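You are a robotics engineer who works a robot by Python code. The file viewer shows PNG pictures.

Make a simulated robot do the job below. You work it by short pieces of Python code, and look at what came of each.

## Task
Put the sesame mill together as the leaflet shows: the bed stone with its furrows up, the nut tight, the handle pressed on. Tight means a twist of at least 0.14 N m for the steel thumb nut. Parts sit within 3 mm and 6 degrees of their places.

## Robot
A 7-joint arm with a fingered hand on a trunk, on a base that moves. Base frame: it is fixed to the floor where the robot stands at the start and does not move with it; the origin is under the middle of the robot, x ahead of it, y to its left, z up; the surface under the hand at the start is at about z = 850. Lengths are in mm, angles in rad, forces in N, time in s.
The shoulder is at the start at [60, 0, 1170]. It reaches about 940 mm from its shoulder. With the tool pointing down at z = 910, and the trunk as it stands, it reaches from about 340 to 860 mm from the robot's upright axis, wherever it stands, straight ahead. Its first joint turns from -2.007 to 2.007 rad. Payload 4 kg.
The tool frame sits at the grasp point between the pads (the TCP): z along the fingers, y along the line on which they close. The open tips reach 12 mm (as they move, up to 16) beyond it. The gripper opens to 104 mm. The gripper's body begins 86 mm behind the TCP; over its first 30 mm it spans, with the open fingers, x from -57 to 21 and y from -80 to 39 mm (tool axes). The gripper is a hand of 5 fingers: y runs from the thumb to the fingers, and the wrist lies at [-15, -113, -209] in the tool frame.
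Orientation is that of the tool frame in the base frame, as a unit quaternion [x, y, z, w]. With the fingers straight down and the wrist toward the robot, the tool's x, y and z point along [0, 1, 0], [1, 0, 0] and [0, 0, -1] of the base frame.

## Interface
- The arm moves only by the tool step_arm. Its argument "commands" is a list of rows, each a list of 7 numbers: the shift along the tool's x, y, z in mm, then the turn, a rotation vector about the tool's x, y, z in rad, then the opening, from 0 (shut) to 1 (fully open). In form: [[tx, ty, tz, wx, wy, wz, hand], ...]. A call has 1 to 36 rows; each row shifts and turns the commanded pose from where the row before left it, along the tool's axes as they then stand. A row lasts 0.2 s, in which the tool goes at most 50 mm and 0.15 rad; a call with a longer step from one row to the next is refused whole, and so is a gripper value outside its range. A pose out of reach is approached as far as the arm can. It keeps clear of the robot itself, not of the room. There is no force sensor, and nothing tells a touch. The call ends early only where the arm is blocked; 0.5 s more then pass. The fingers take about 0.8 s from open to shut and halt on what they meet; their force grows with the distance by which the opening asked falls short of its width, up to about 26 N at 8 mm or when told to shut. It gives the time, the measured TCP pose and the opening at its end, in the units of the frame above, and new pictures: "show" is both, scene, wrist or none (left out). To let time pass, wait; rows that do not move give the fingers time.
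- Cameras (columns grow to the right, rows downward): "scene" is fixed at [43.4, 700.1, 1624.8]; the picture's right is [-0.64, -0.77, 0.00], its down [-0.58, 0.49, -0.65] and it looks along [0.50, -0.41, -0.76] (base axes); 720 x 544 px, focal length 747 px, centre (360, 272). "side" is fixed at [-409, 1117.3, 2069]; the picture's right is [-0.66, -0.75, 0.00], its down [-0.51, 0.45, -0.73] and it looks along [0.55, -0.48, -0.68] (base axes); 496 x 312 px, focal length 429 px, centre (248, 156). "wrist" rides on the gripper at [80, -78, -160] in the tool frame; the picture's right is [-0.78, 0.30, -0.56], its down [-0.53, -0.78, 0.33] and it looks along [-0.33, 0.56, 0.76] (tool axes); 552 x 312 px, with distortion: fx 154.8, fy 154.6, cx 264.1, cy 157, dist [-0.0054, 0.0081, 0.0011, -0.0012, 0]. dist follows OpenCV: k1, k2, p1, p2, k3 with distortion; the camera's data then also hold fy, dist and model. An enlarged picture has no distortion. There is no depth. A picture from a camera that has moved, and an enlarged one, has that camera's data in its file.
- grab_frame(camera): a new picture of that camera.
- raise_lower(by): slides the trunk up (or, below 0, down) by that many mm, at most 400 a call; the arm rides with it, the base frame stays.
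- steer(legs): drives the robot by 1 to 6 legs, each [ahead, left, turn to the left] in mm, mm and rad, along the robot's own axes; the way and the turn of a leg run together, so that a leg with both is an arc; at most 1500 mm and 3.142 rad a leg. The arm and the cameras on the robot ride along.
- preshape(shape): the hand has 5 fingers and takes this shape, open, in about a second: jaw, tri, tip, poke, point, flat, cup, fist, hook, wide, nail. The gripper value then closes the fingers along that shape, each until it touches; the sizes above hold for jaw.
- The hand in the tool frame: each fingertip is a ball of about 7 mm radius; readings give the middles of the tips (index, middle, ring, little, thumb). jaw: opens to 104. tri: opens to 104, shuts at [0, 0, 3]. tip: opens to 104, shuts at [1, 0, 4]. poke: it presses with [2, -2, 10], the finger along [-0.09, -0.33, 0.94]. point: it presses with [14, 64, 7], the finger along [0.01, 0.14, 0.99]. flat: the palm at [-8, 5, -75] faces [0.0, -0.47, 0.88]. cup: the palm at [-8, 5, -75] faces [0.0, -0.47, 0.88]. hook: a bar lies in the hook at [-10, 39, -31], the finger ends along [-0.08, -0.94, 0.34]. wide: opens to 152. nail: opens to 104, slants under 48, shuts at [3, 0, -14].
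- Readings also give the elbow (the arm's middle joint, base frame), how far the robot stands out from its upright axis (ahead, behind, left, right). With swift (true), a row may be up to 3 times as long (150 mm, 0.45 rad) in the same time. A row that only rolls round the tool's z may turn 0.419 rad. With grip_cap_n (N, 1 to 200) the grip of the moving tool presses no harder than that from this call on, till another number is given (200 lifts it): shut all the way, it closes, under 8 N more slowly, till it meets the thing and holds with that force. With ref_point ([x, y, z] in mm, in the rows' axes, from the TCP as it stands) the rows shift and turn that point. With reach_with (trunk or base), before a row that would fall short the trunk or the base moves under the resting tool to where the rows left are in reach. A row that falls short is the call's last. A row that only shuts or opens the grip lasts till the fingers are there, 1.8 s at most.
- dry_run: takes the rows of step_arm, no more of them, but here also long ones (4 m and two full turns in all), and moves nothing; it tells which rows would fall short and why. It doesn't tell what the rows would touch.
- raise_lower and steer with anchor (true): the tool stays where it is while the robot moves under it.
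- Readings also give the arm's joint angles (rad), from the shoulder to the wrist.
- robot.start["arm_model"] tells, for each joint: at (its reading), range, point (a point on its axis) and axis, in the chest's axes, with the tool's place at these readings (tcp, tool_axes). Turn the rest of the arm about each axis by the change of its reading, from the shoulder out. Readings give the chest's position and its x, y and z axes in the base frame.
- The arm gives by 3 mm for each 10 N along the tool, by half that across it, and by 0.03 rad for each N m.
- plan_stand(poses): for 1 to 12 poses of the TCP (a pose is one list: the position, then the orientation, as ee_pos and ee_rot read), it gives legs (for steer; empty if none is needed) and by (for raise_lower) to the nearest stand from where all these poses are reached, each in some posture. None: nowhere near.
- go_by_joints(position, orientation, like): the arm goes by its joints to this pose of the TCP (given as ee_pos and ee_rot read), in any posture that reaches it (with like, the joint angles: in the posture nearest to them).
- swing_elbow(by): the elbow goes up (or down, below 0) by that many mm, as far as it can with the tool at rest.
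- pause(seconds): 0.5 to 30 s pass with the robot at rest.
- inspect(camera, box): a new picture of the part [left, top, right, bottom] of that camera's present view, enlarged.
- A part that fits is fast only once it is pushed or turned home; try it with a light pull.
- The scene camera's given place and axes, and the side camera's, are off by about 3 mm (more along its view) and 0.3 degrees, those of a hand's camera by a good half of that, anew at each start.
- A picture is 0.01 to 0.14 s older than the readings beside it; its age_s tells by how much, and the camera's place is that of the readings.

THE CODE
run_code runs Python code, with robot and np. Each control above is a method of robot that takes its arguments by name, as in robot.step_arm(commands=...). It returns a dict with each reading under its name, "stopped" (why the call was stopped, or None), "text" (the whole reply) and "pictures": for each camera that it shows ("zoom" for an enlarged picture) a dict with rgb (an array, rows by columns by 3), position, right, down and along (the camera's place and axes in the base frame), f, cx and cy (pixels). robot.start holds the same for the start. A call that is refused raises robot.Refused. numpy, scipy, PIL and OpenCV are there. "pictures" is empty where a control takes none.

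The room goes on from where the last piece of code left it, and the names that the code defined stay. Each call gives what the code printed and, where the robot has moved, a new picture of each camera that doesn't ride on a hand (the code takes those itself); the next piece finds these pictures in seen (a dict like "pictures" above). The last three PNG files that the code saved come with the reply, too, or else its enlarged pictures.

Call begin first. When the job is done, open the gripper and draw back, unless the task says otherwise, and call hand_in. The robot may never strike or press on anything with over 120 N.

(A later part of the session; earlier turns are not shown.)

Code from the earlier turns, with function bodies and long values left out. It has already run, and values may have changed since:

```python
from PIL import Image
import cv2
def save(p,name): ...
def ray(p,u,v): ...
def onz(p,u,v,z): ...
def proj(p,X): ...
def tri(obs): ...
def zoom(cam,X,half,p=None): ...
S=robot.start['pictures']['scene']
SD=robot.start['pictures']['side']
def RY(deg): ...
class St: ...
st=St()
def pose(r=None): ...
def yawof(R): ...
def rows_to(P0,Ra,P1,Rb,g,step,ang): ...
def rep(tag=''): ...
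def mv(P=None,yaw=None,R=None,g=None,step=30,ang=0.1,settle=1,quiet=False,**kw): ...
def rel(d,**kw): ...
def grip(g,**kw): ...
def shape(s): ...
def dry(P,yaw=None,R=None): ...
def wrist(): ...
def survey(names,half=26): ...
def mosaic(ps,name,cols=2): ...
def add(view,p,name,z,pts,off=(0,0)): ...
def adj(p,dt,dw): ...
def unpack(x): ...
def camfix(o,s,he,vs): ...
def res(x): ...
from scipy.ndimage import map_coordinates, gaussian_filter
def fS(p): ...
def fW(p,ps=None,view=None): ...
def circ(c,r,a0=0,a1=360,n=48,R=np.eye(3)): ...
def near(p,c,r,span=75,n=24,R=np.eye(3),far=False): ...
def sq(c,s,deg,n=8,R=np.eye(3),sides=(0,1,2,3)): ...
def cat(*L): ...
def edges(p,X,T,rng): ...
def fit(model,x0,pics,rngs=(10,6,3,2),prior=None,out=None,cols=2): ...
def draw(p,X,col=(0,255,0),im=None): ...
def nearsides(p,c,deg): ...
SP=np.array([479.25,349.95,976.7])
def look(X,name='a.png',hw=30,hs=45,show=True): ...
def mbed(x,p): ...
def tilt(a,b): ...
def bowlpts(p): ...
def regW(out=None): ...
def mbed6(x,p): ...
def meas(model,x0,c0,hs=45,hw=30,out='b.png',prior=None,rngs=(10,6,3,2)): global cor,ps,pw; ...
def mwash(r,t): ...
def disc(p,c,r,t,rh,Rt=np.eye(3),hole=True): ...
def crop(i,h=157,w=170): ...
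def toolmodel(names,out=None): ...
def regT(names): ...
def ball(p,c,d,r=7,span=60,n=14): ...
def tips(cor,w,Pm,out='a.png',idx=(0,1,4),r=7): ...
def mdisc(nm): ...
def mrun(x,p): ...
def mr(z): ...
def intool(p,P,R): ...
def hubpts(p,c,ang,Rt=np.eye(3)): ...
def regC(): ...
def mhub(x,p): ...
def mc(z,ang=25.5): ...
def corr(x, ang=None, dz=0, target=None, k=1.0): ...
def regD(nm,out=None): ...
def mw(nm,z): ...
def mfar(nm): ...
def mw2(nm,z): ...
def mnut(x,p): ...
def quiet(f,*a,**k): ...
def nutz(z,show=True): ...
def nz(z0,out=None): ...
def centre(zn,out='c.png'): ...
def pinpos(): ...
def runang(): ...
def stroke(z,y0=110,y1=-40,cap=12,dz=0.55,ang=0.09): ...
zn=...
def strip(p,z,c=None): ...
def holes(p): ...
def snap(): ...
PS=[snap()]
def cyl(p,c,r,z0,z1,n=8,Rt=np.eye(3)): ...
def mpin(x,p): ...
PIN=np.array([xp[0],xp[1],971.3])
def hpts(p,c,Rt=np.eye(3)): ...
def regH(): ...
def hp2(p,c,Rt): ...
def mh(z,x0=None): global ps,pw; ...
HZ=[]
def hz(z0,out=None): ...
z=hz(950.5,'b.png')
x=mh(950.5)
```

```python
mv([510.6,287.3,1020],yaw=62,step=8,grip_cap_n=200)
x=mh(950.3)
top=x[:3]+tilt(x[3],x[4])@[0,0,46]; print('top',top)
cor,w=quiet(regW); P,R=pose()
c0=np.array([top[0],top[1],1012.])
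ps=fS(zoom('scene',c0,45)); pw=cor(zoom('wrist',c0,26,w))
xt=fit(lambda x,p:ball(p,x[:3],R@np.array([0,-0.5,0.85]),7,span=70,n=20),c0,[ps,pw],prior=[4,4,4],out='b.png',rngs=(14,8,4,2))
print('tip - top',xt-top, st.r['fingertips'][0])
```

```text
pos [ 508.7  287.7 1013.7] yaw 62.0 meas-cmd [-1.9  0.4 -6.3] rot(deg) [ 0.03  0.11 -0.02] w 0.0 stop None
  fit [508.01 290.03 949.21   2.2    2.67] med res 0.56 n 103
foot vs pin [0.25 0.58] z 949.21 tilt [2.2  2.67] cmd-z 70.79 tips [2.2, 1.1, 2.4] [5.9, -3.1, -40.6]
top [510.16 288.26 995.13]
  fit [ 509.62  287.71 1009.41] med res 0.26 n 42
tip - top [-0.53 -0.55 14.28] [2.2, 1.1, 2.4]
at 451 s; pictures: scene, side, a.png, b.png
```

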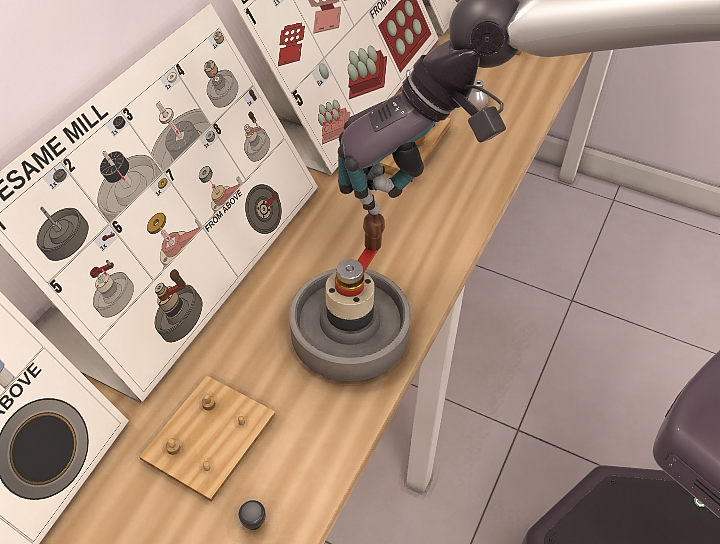

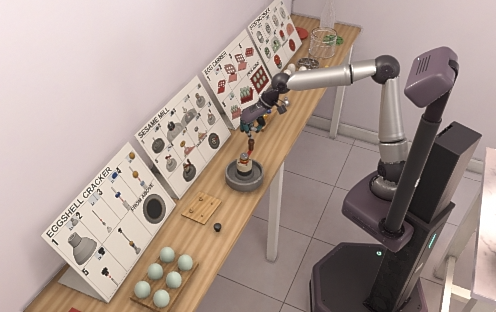

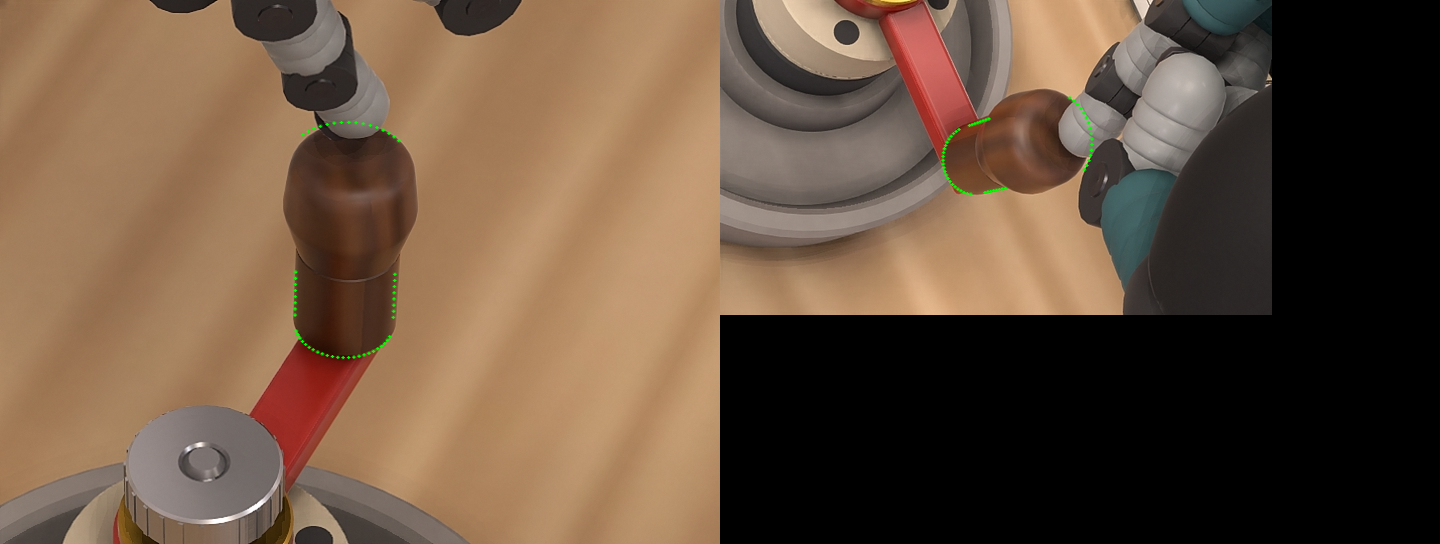

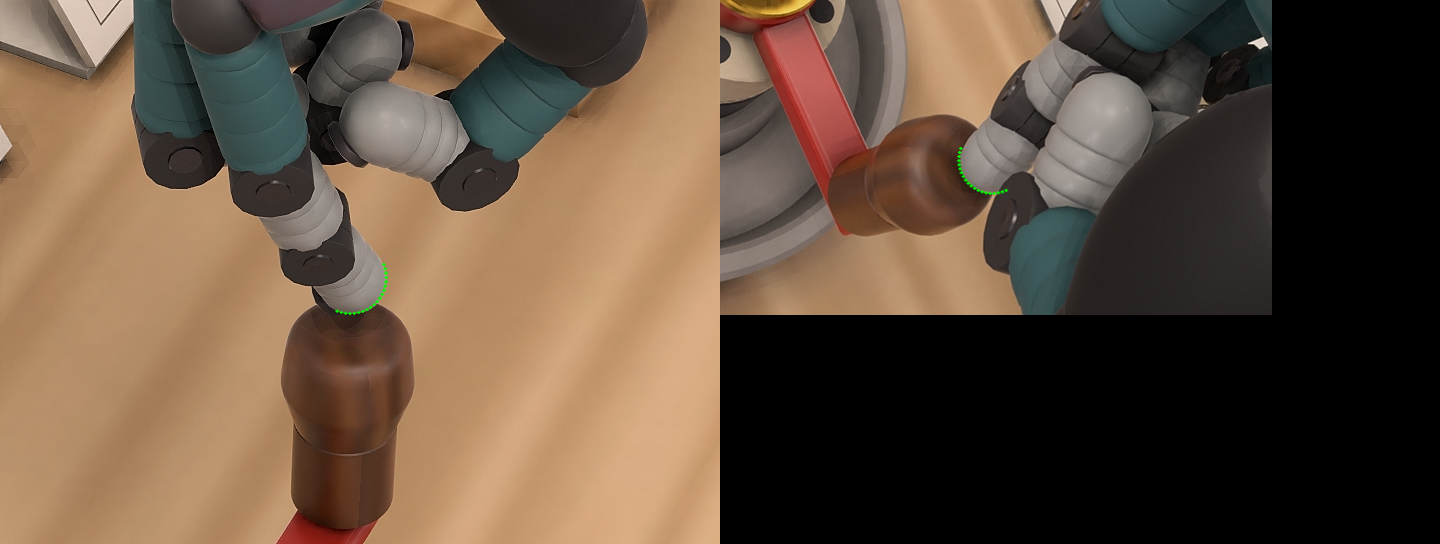

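```python
def hz(z0,out=None):
    p=fS(zoom('scene',[*PIN[:2],965],45))
    def m(x,p):
        c=np.array([507.3+x[1]*0.685,289.8+x[1]*0.728,x[0]])
        return near(p,c,10.01,span=60,n=24)
    x=quiet(fit,m,[z0,0],[p],rngs=(8,3,2),out=out); HZ.append((x[0],p,fit.ims[0]))
    print('  foot z %.2f side %.2f'%(x[0],x[1]),'give %.1f'%(pose()[0][2]-st.P[2]+5.6),'tip',st.r['fingertips'][0]); return x[0]
rel([-2,0.9,0],quiet=True); z=hz(950.5); n0=len(HZ)-1
rel([0,0,-6],step=1.5,quiet=True); z=hz(z)
for k in range(5):
    rel([0,0,-2],step=1,quiet=True); z=hz(z)
    f=st.r['fingertips'][0]
    if abs(f[0]-2.5)>5 or abs(f[1])>6: break
mosaic([HZ[n0][2],HZ[-1][2]],'a.png')
```

```text
foot z 950.17 side 0.72 give -0.2 tip [2.2, 1.1, 2.4]
  foot z 949.39 side 0.45 give 0.3 tip [2.7, -1.2, 3.4]
  foot z 949.10 side -0.12 give 1.8 tip [2.7, -1.2, 3.4]
  foot z 948.98 side -0.11 give 4.0 tip [3.0, -2.0, 1.7]
  foot z 948.92 side -0.00 give 5.7 tip [3.0, -2.0, 1.7]
  foot z 948.84 side 0.24 give 8.4 tip [2.1, -0.6, 2.7]
  foot z 949.04 side 0.76 give 10.2 tip [2.1, -0.6, 2.7]
at 458 s; pictures: scene, side, a.png
```

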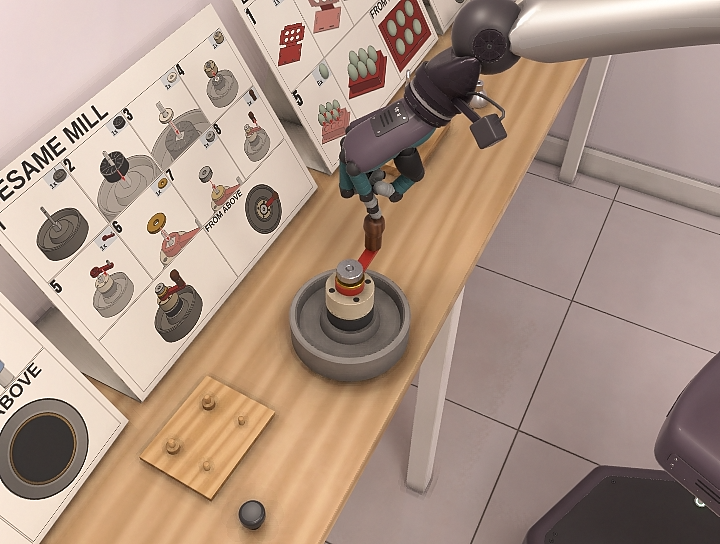

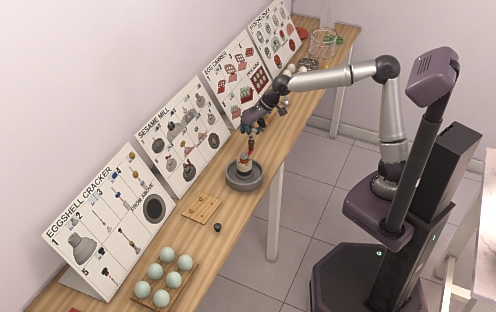

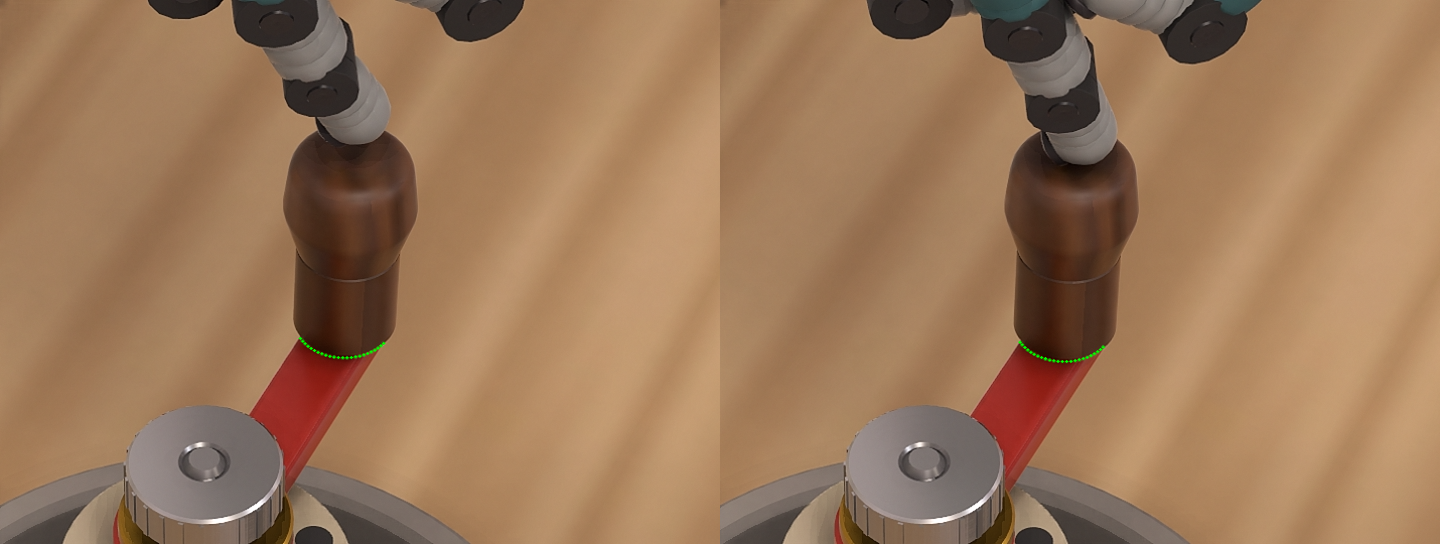

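```python
rel([0,0,13],step=2,quiet=True); z=hz(z)
rel([0,0,45],step=10); z=hz(z)
shape('tri'); grip(0.42)
x=mh(950)
mosaic([HZ[n0][2],HZ[-1][2]],'b.png')
```

```text
foot z 951.26 side 2.84 give 1.4 tip [2.5, 0.4, 3.1]
 pos [ 507.   289.1 1056.2] yaw 62.0 meas-cmd [-1.6  0.9 -5.8] rot(deg) [ 0.11 -0.03 -0.02] w 0.0 stop None
  foot z 951.64 side 3.76 give -0.2 tip [3.3, 0.6, 3.1]
grip pos [ 507.   289.1 1056. ] yaw 62.0 meas-cmd [-1.6  0.9 -6. ] rot(deg) [ 0.    0.   -0.02] w 43.0 stop None
   tips [9.4, 28.8, 4.8] [-8.9, 28.6, 3.8] [1.1, -29.4, 2.3]
  fit [510.42 291.91 950.34   2.29   0.68] med res 0.48 n 112
foot vs pin [2.66 2.46] z 950.34 tilt [2.29 0.68] cmd-z 111.66 tips [9.4, 28.8, 4.8] [1.1, -29.4, 2.3]
at 464 s; pictures: scene, side, a.png, b.png
```

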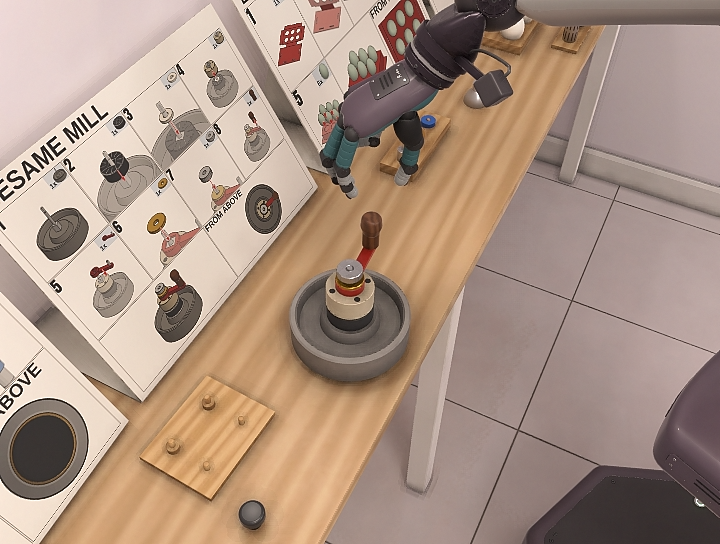

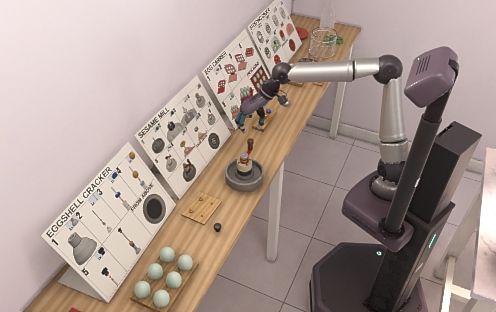

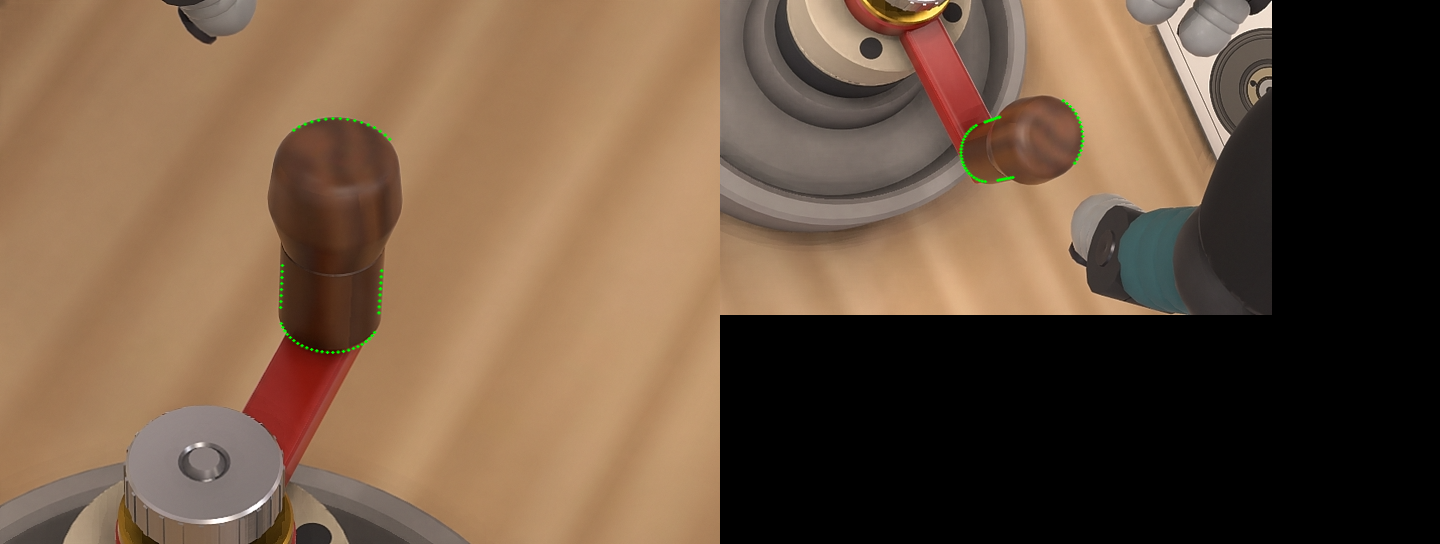

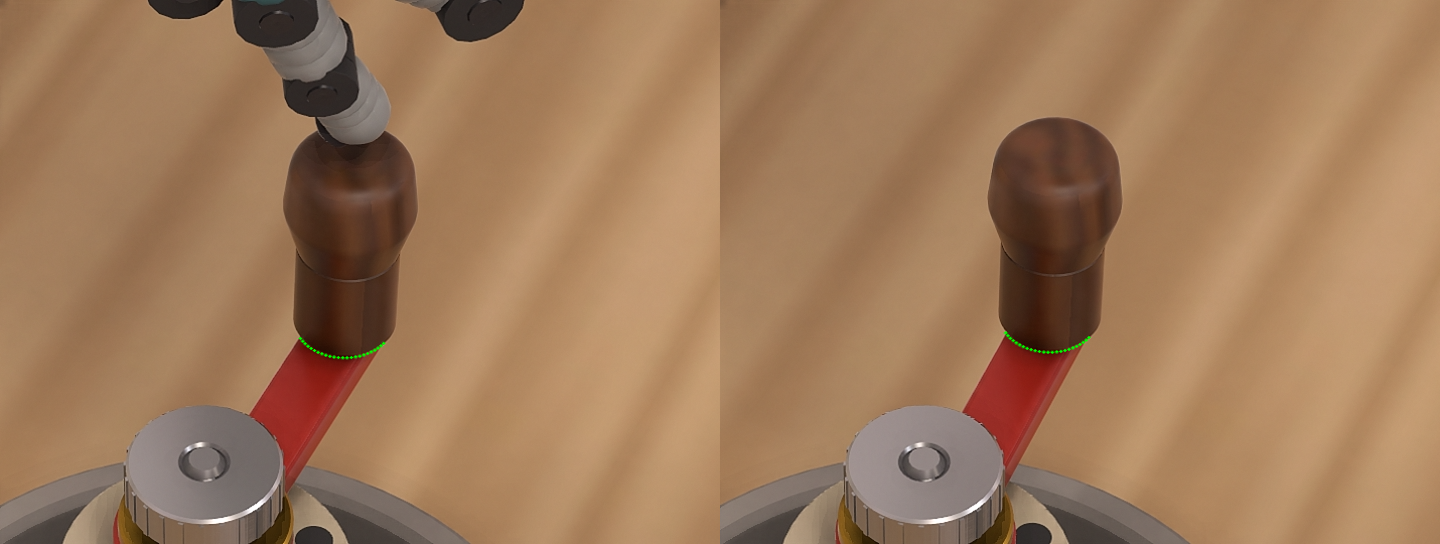

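```python
mv([511.5,291.0,1062]); mv([511.5,291.0,1000],step=10)
PIN=np.array([510.2,291.2,971.3])
def hz(z0,out=None):
    p=fS(zoom('scene',[*PIN[:2],965],45))
    def m(x,p):
        c=np.array([510.42+x[1]*0.9,291.91+x[1]*0.45,x[0]])
        return near(p,c,10.01,span=60,n=24)
    x=quiet(fit,m,[z0,0],[p],rngs=(10,4,2),out=out); HZ.append((x[0],p,fit.ims[0]))
    print('  foot z %.2f side %.2f'%(x[0],x[1]),'hand z',pose()[0][2],'cmd',st.P[2],'w',st.r['width']); return x[0]
z=hz(950.3)
grip(0.30); grip(0.0,grip_cap_n=2); z=hz(z); n1=len(HZ)-1
for k in range(3):
    rel([0,0,2],step=1,quiet=True); z=hz(z)
mosaic([HZ[n1][2],HZ[-1][2]],'a.png')
```

```text
pos [ 509.9  290.7 1055.7] yaw 62.0 meas-cmd [-1.6 -0.3 -6.3] rot(deg) [ 0.    0.   -0.02] w 43.0 stop None
 pos [510.3 292.5 992.3] yaw 62.0 meas-cmd [-1.2  1.5 -7.7] rot(deg) [ 0.    0.   -0.02] w 43.0 stop None
  foot z 950.61 side 0.12 hand z 992.3 cmd 1000.0 w 43.0
grip pos [510.2 292.4 992.4] yaw 62.0 meas-cmd [-1.3  1.4 -7.6] rot(deg) [ 0.    0.   -0.02] w 32.5 stop None
   tips [8.6, 22.2, 4.2] [-9.6, 22.4, 4.4] [-0.3, -23.1, 3.0]
grip pos [510.2 292.1 992.6] yaw 62.0 meas-cmd [-1.3  1.1 -7.4] rot(deg) [ 0.    0.   -0.02] w 18.7 stop None
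   tips [8.8, 16.4, 3.7] [-9.1, 16.0, 4.5] [0.5, -17.7, 2.7]
  foot z 950.44 side 0.36 hand z 992.6 cmd 1000.0 w 18.7
  foot z 950.65 side 1.20 hand z 995.6 cmd 1002.0 w 16.9
  foot z 952.27 side 0.55 hand z 996.7 cmd 1004.0 w 17.7
  foot z 954.83 side 0.29 hand z 999.1 cmd 1006.0 w 17.7
at 472 s; pictures: scene, side, a.png
```

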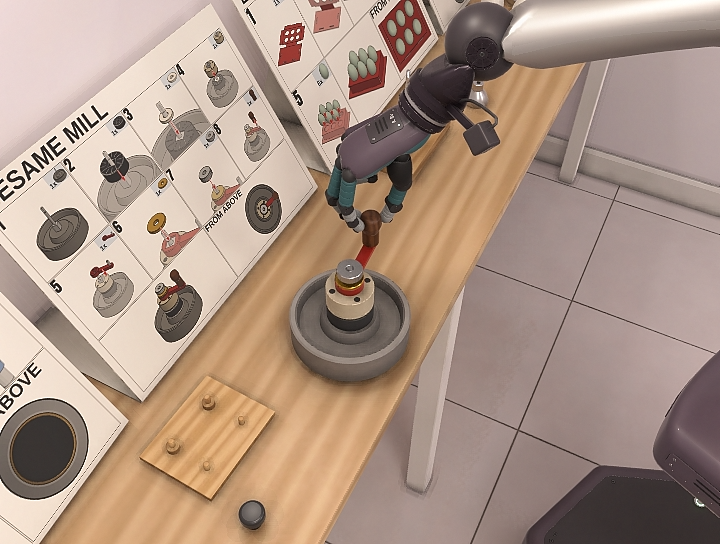

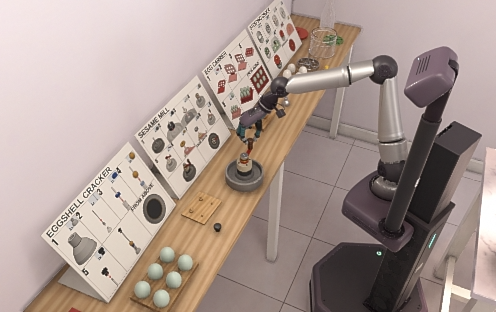

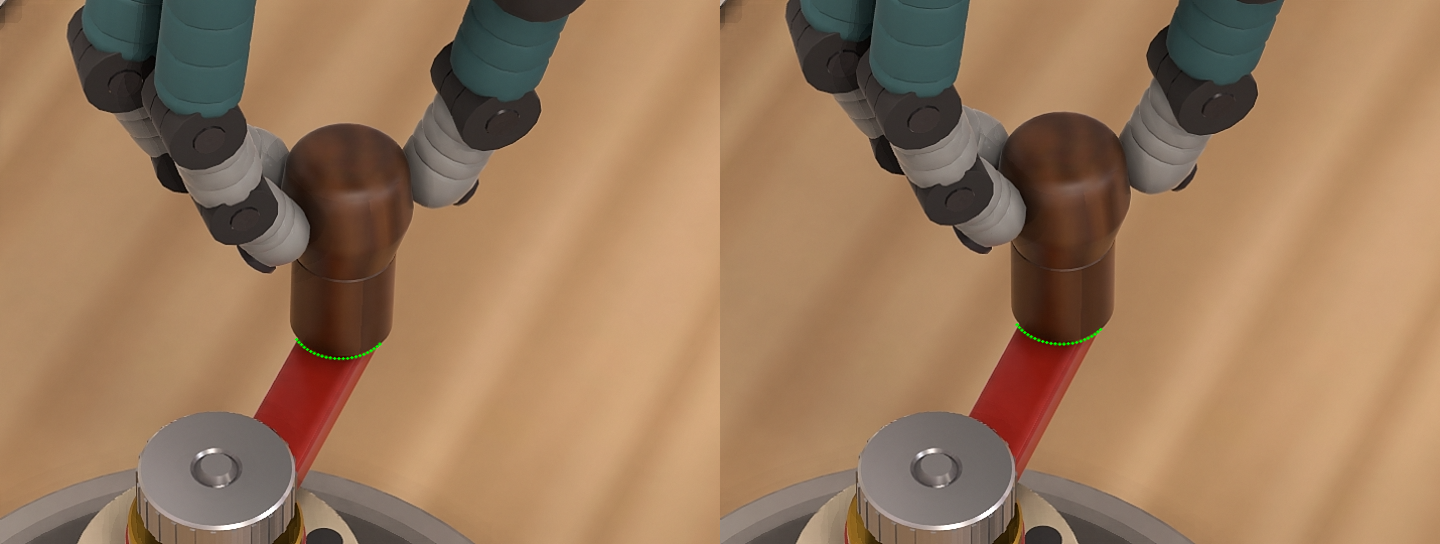

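```python
A_=HZ[n1][1]['rgb']; B_=HZ[-1][1]['rgb']
ov=np.stack([A_[...,0],B_[...,1]*0+B_[...,0],B_[...,0]],-1)
def up(i,box,k=3): return cv2.resize(i[box[1]:box[3],box[0]:box[2]],None,fx=k,fy=k,interpolation=cv2.INTER_CUBIC)
bx=(220,290,420,520)
mosaic([up(A_,bx),up(B_,bx),up(ov,bx)],'a.png',3)
cor,w=quiet(regW)
ps=fS(zoom('scene',[490,330,950],45)); pw=cor(zoom('wrist',[498,315,952],30,w)); sd=zoom('side',[495,320,950],26)
mosaic([ps,pw,sd],'b.png')
```

```text
at 472 s; pictures: a.png, b.png
```

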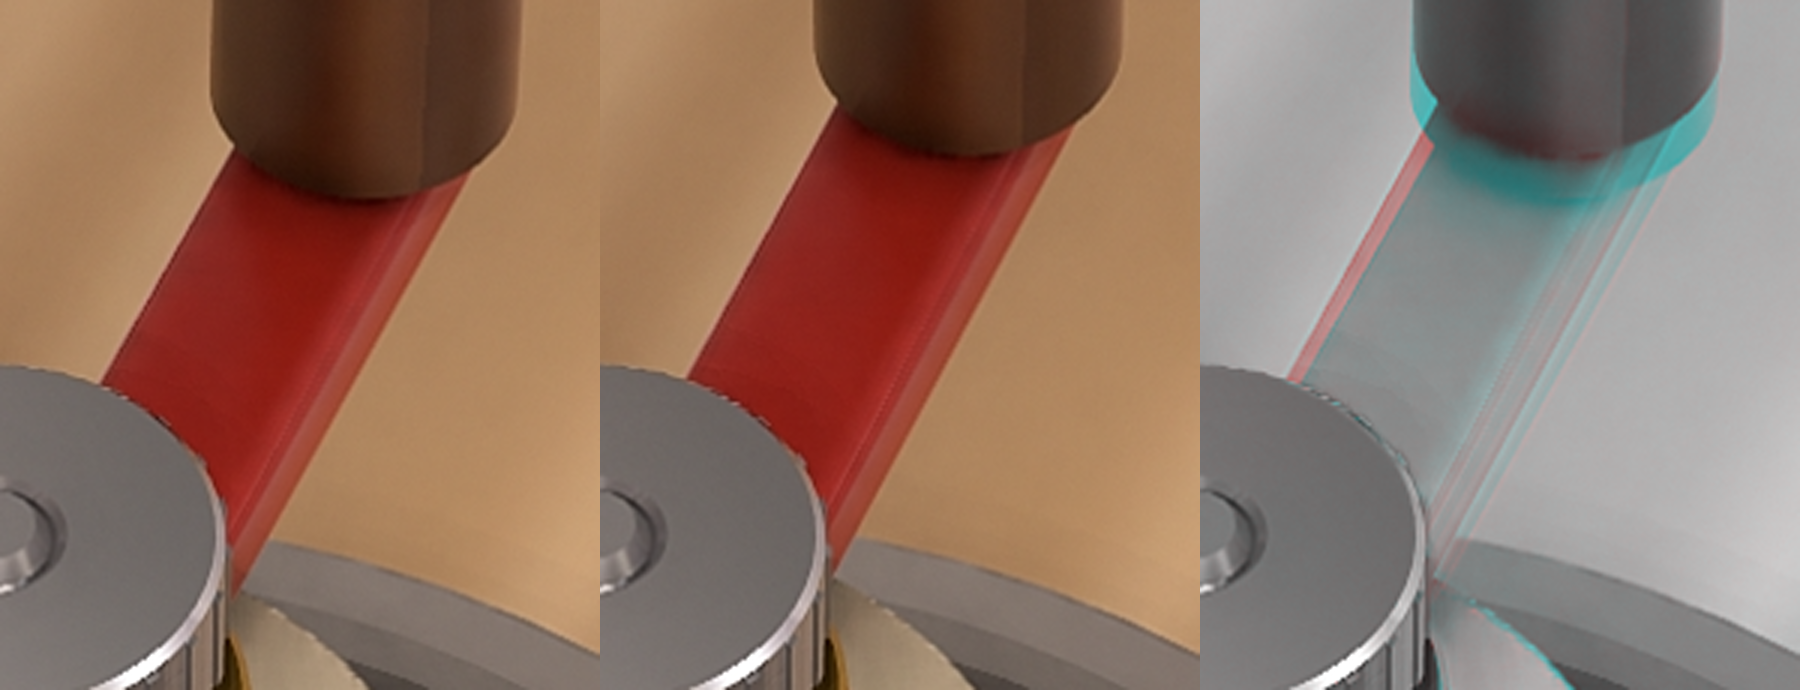

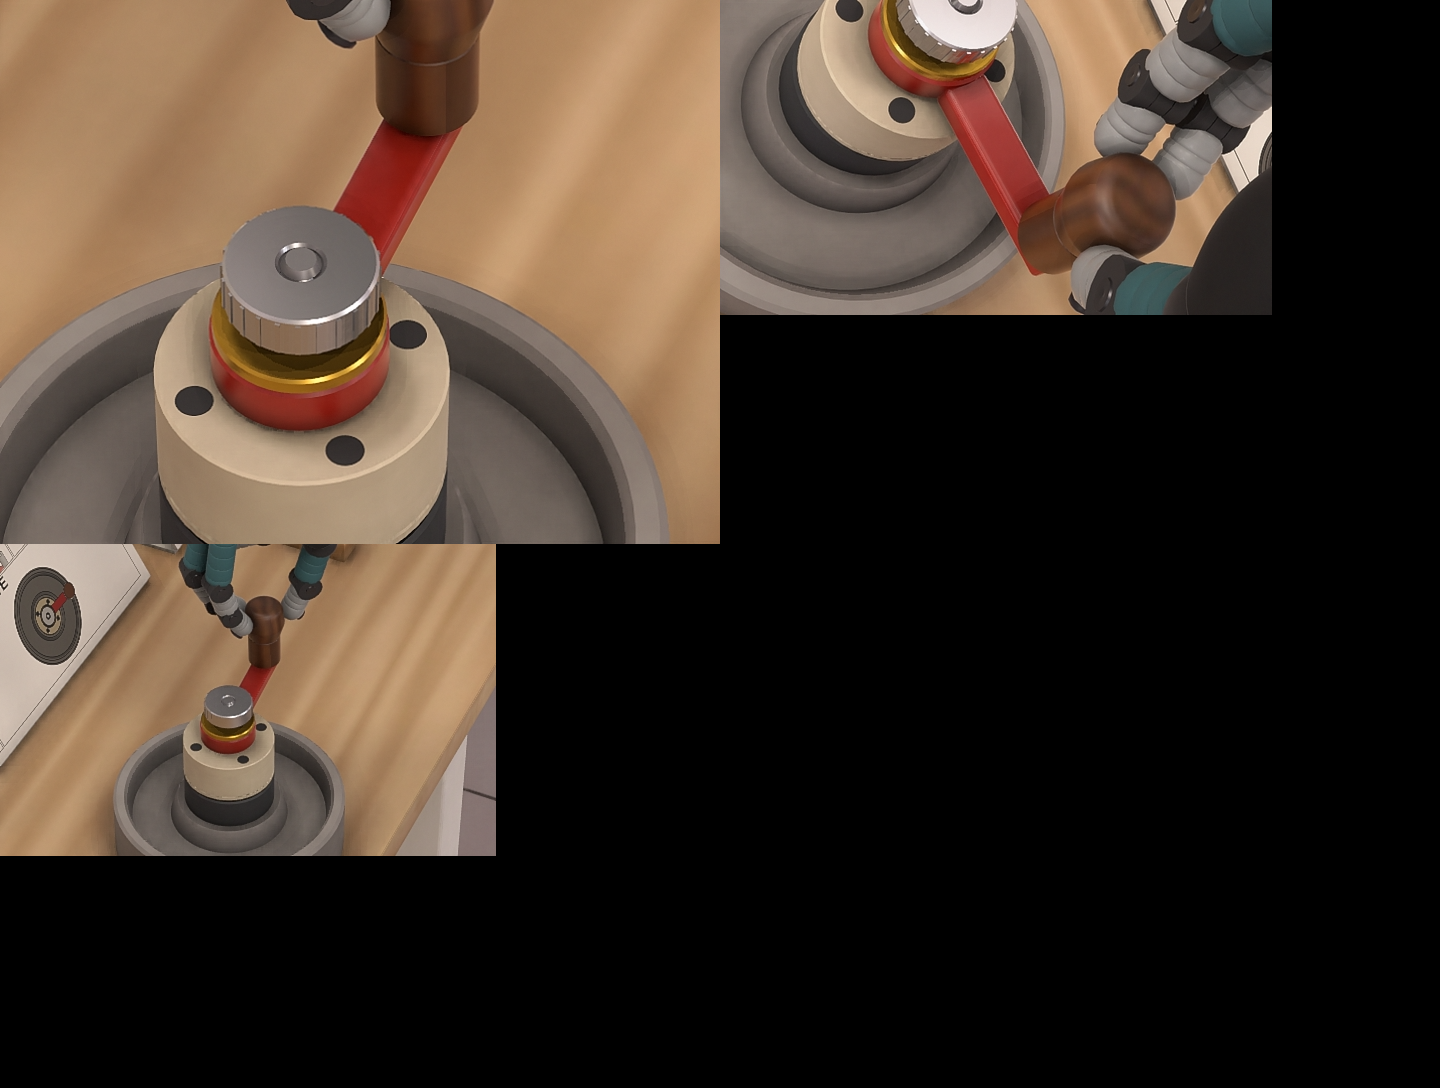

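```python
for k in range(3):
    rel([0,0,2],step=1,quiet=True); z=hz(z+0.5)
    if z>958.5: break
C_=HZ[-1][1]['rgb']
ov=np.stack([B_[...,0],C_[...,0],C_[...,0]],-1)
mosaic([up(B_,bx),up(C_,bx),up(ov,bx)],'b.png',3)
mosaic([HZ[n1][2],HZ[-1][2]],'a.png')
```

```text
foot z 956.20 side 0.10 hand z 1001.9 cmd 1008.0 w 18.0
  foot z 955.92 side 0.21 hand z 1004.5 cmd 1010.0 w 18.1
  foot z 953.69 side 0.65 hand z 1007.5 cmd 1012.0 w 17.6
at 474 s; pictures: scene, side, b.png, a.png
```

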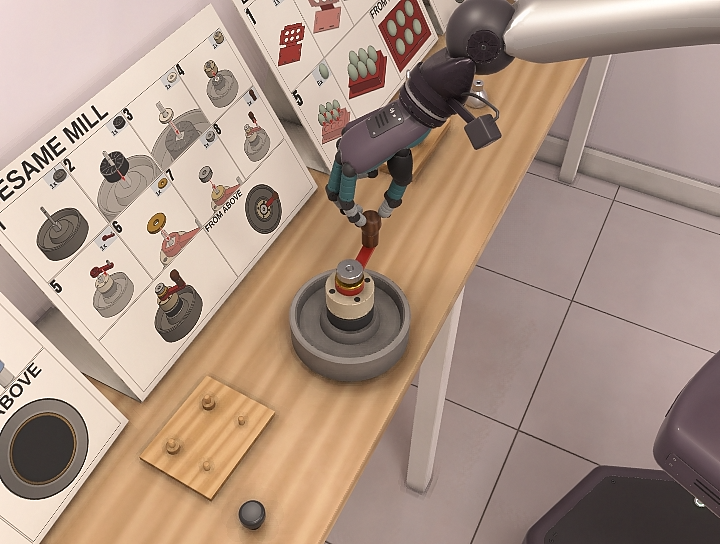

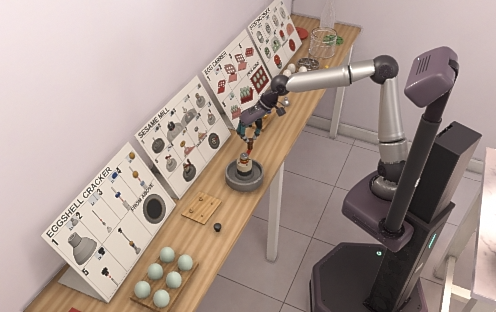

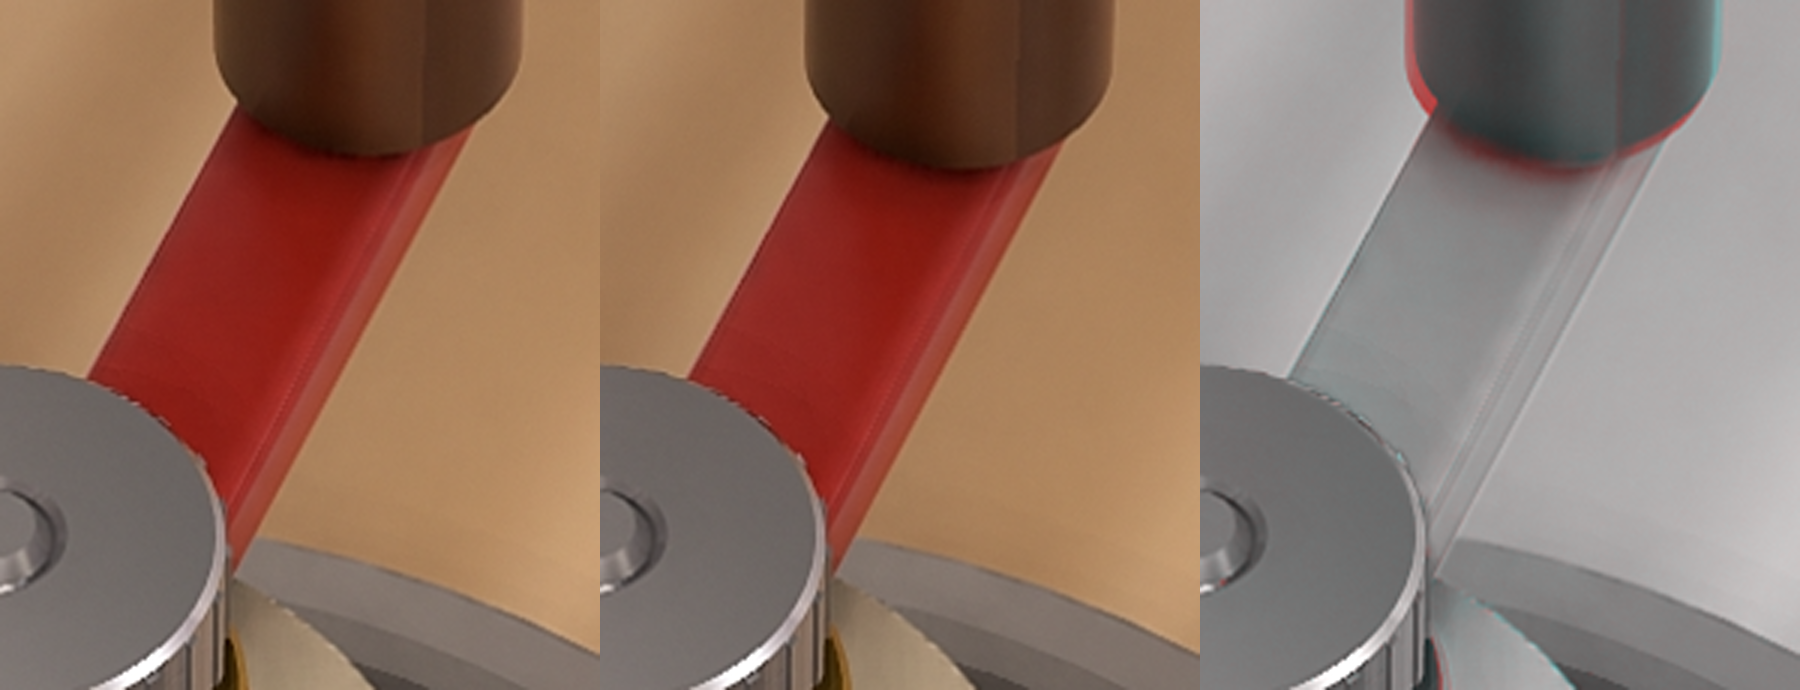

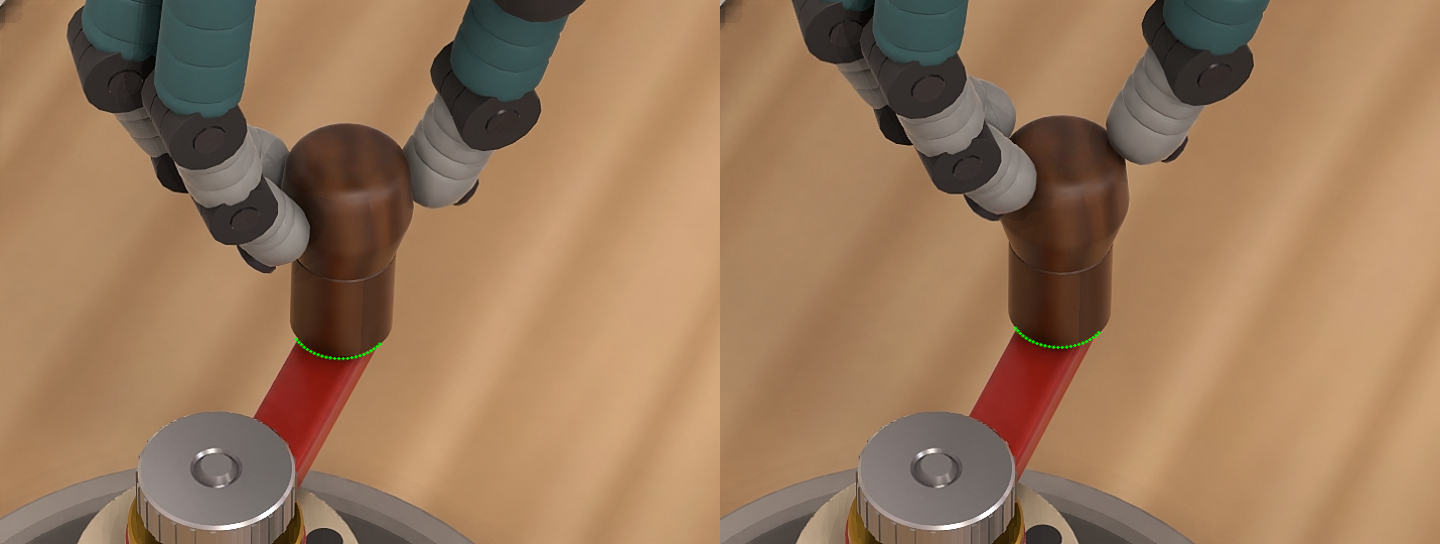

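```python
grip(0.45,grip_cap_n=200)
rel([0,0,50],step=10)
robot.pause(seconds=1.5)
z=hz(952); x=mh(z)
print('radius',np.linalg.norm(x[:2]-[479.5,350.1]),'direction',np.degrees(np.arctan2(x[1]-350.1,x[0]-479.5)))
print(nz(975.5)); print('runner',runang())
ps=fS(zoom('scene',[490,330,945],62)); save(ps,'b.png')
```

```text
grip pos [ 509.5  291.2 1007.2] yaw 62.0 meas-cmd [-2.   0.2 -4.8] rot(deg) [ 0.14  0.08 -0.02] w 46.5 stop None
   tips [8.6, 29.8, 3.4] [-9.3, 29.7, 3.7] [-0.1, -31.0, 2.8]
 pos [ 508.7  291.3 1056.2] yaw 62.0 meas-cmd [-2.8  0.3 -5.8] rot(deg) [ 0.14  0.08 -0.02] w 46.6 stop None
  foot z 953.05 side 0.86 hand z 1056.2 cmd 1062.0 w 46.6
  fit [512.09 291.47 951.66   0.62   0.32] med res 0.41 n 112
foot vs pin [1.89 0.27] z 951.66 tilt [0.62 0.32] cmd-z 110.34 tips [8.6, 29.8, 3.4] [-0.1, -31.0, 2.8]
radius 67.07899657012787 direction -60.928115788239175
[975.51   0.22]
runner [27.95  1.2  -0.  ]
at 479 s; pictures: scene, side, a.png, b.png
```

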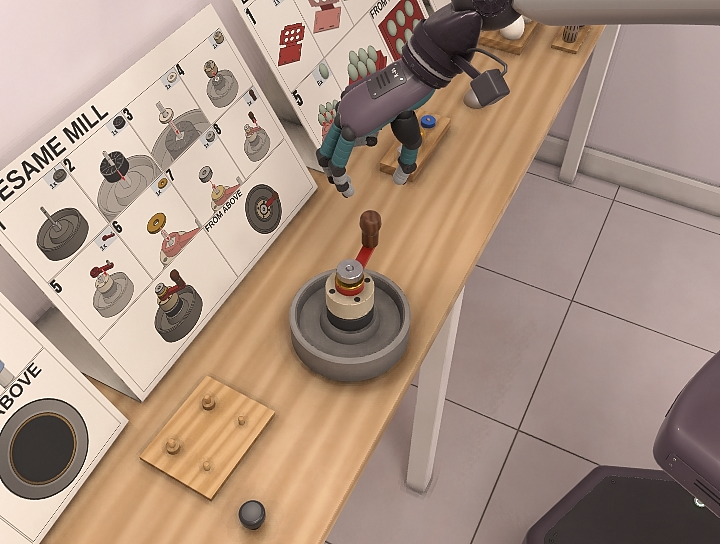

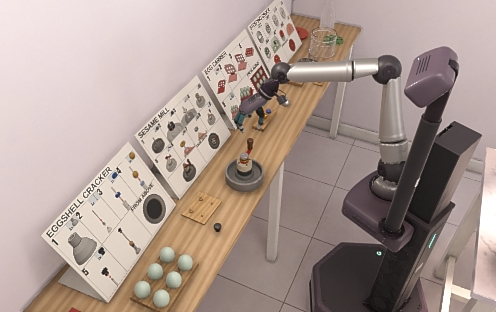

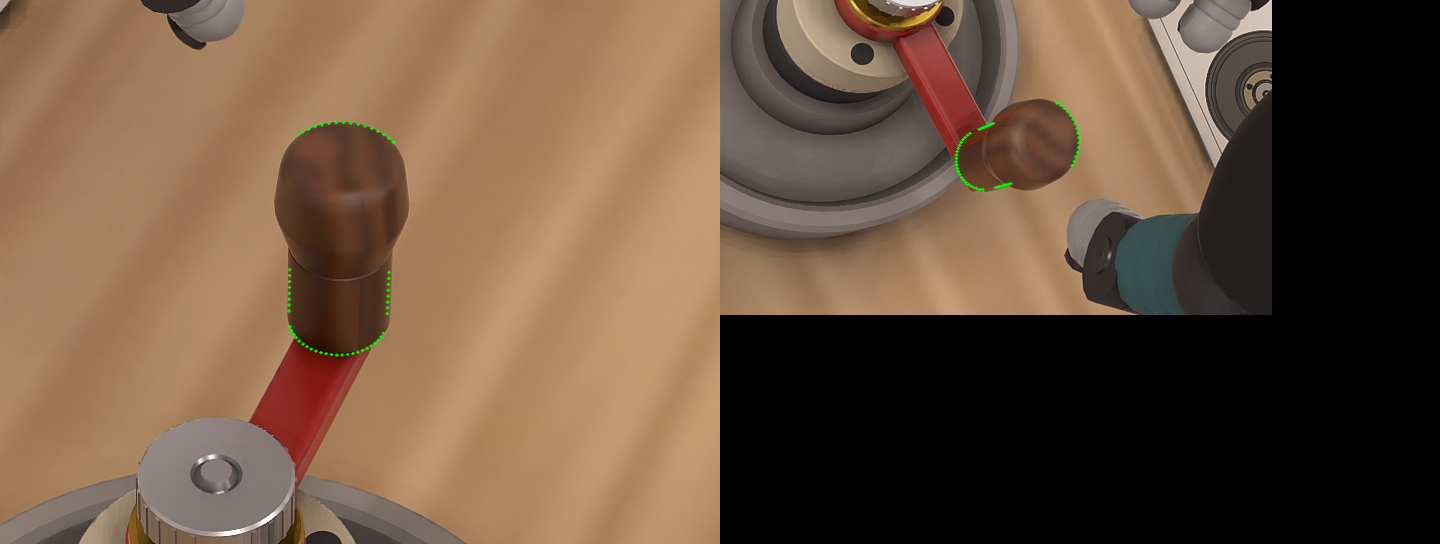

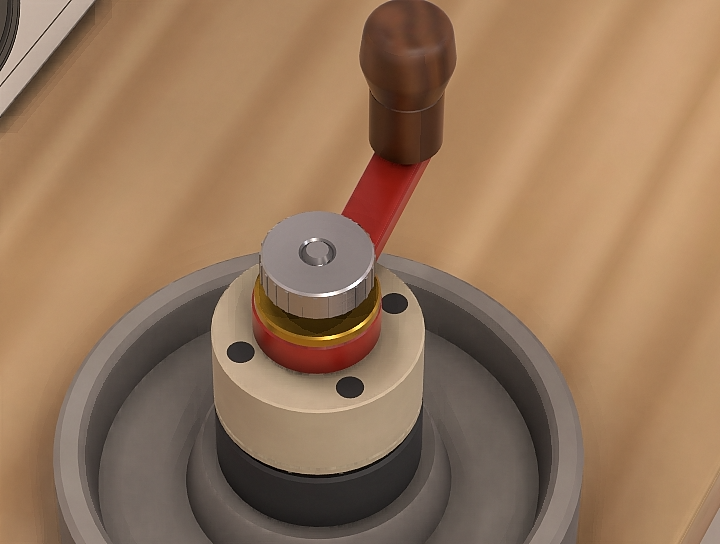

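```python
pn=fS(zoom('scene',[*SP[:2],968],45))
Image.fromarray(np.concatenate([strip(p,zn) for p in (PS[-1],pn)],0)).resize((880,168)).save('a.png')
grip(1.0)
mv([470,230,1130],yaw=30)
mv([448,173,1167],yaw=0)
e=robot.grab_frame(camera='scene')['pictures']['scene']; e2=robot.grab_frame(camera='side')['pictures']['side']
def df(a,b):
    a=gaussian_filter(a['rgb'].astype(float),(1,1,0)); b=gaussian_filter(b['rgb'].astype(float),(1,1,0)); b*=np.median(a)/np.median(b)
    return np.clip(np.abs(a-b)*4,0,255).astype(np.uint8)
mosaic([df(S,e),df(SD,e2)],'b.png')
mosaic([zoom('scene',[488,335,925],80),robot.inspect(camera='scene',box=[130,255,230,350])['pictures']['zoom']],'c.png')
```

```text
grip pos [ 508.7  291.3 1056.1] yaw 62.0 meas-cmd [-2.8  0.3 -5.9] rot(deg) [ 0.14  0.08 -0.02] w 95.9 stop None
   tips [9.6, 59.1, 3.5] [-9.2, 59.4, 3.4] [0.0, -60.4, 1.9]
 pos [ 469.   229.9 1124.9] yaw 30.1 meas-cmd [-1.  -0.1 -5.1] rot(deg) [ 0.04 -0.16  0.1 ] w 95.9 stop None
 pos [ 445.   173.9 1163.5] yaw 0.4 meas-cmd [-3.   0.9 -3.5] rot(deg) [ 0.08 -0.08  0.4 ] w 95.9 stop None
at 489 s; pictures: scene, side, a.png, b.png, c.png
```

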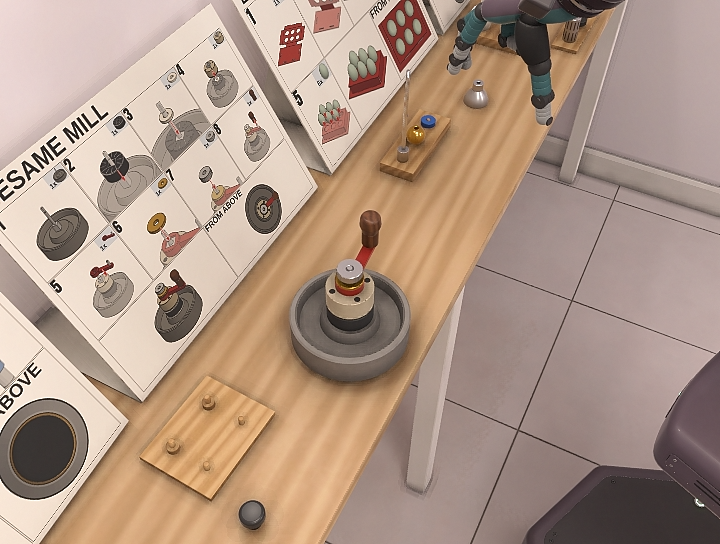

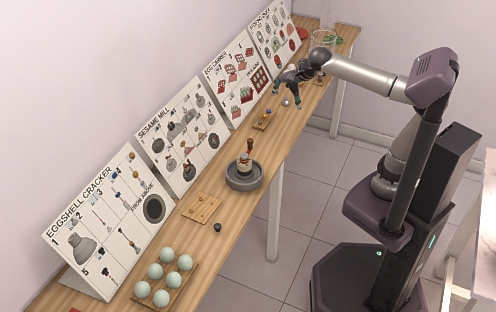

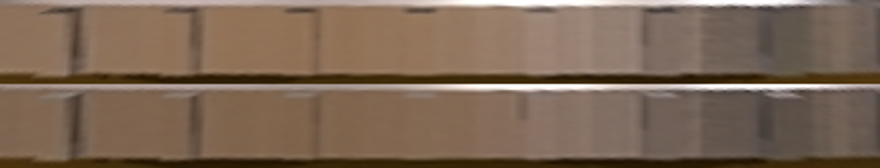

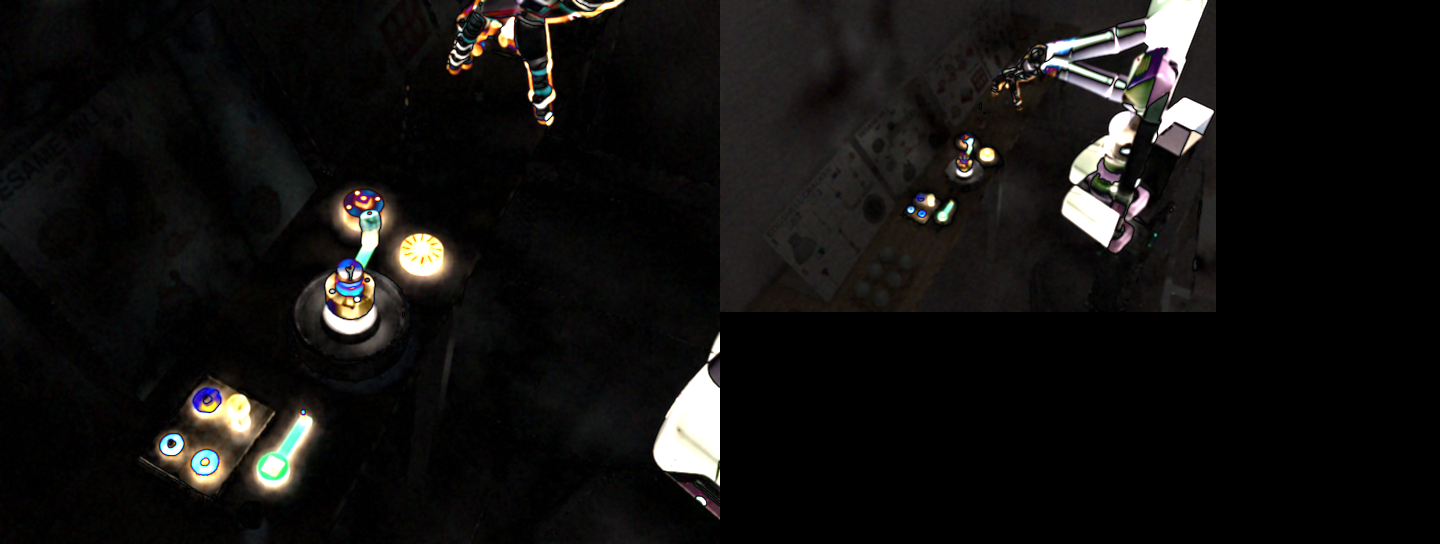

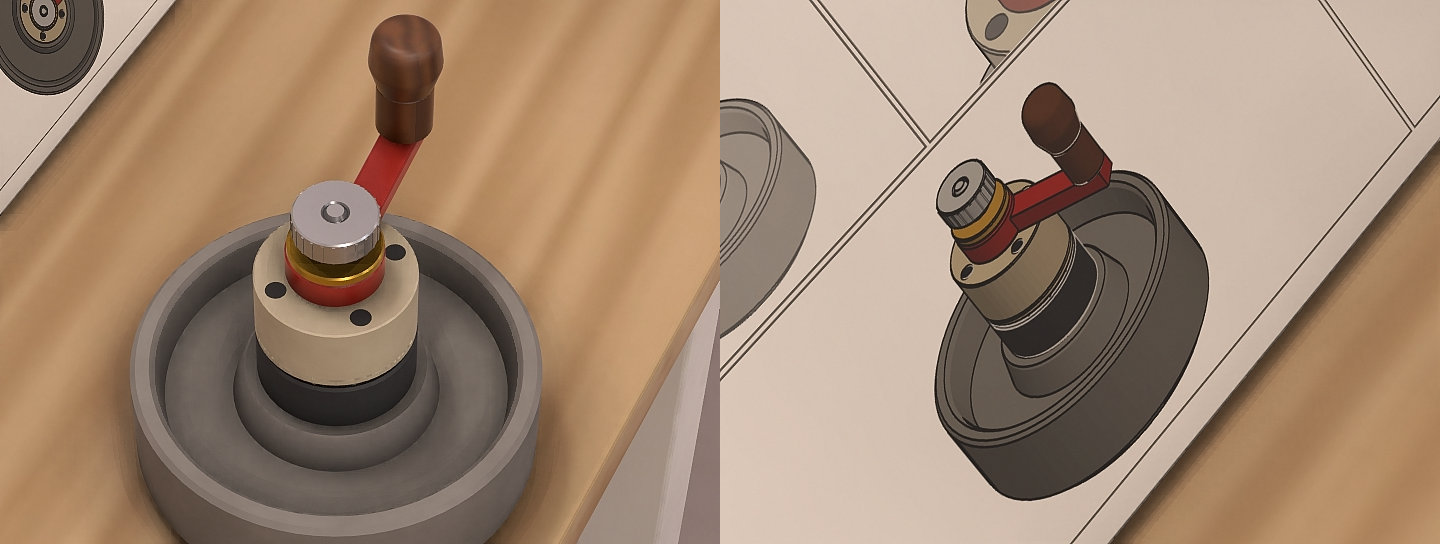

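Request:
hand_in()

```text
Handed in.
```

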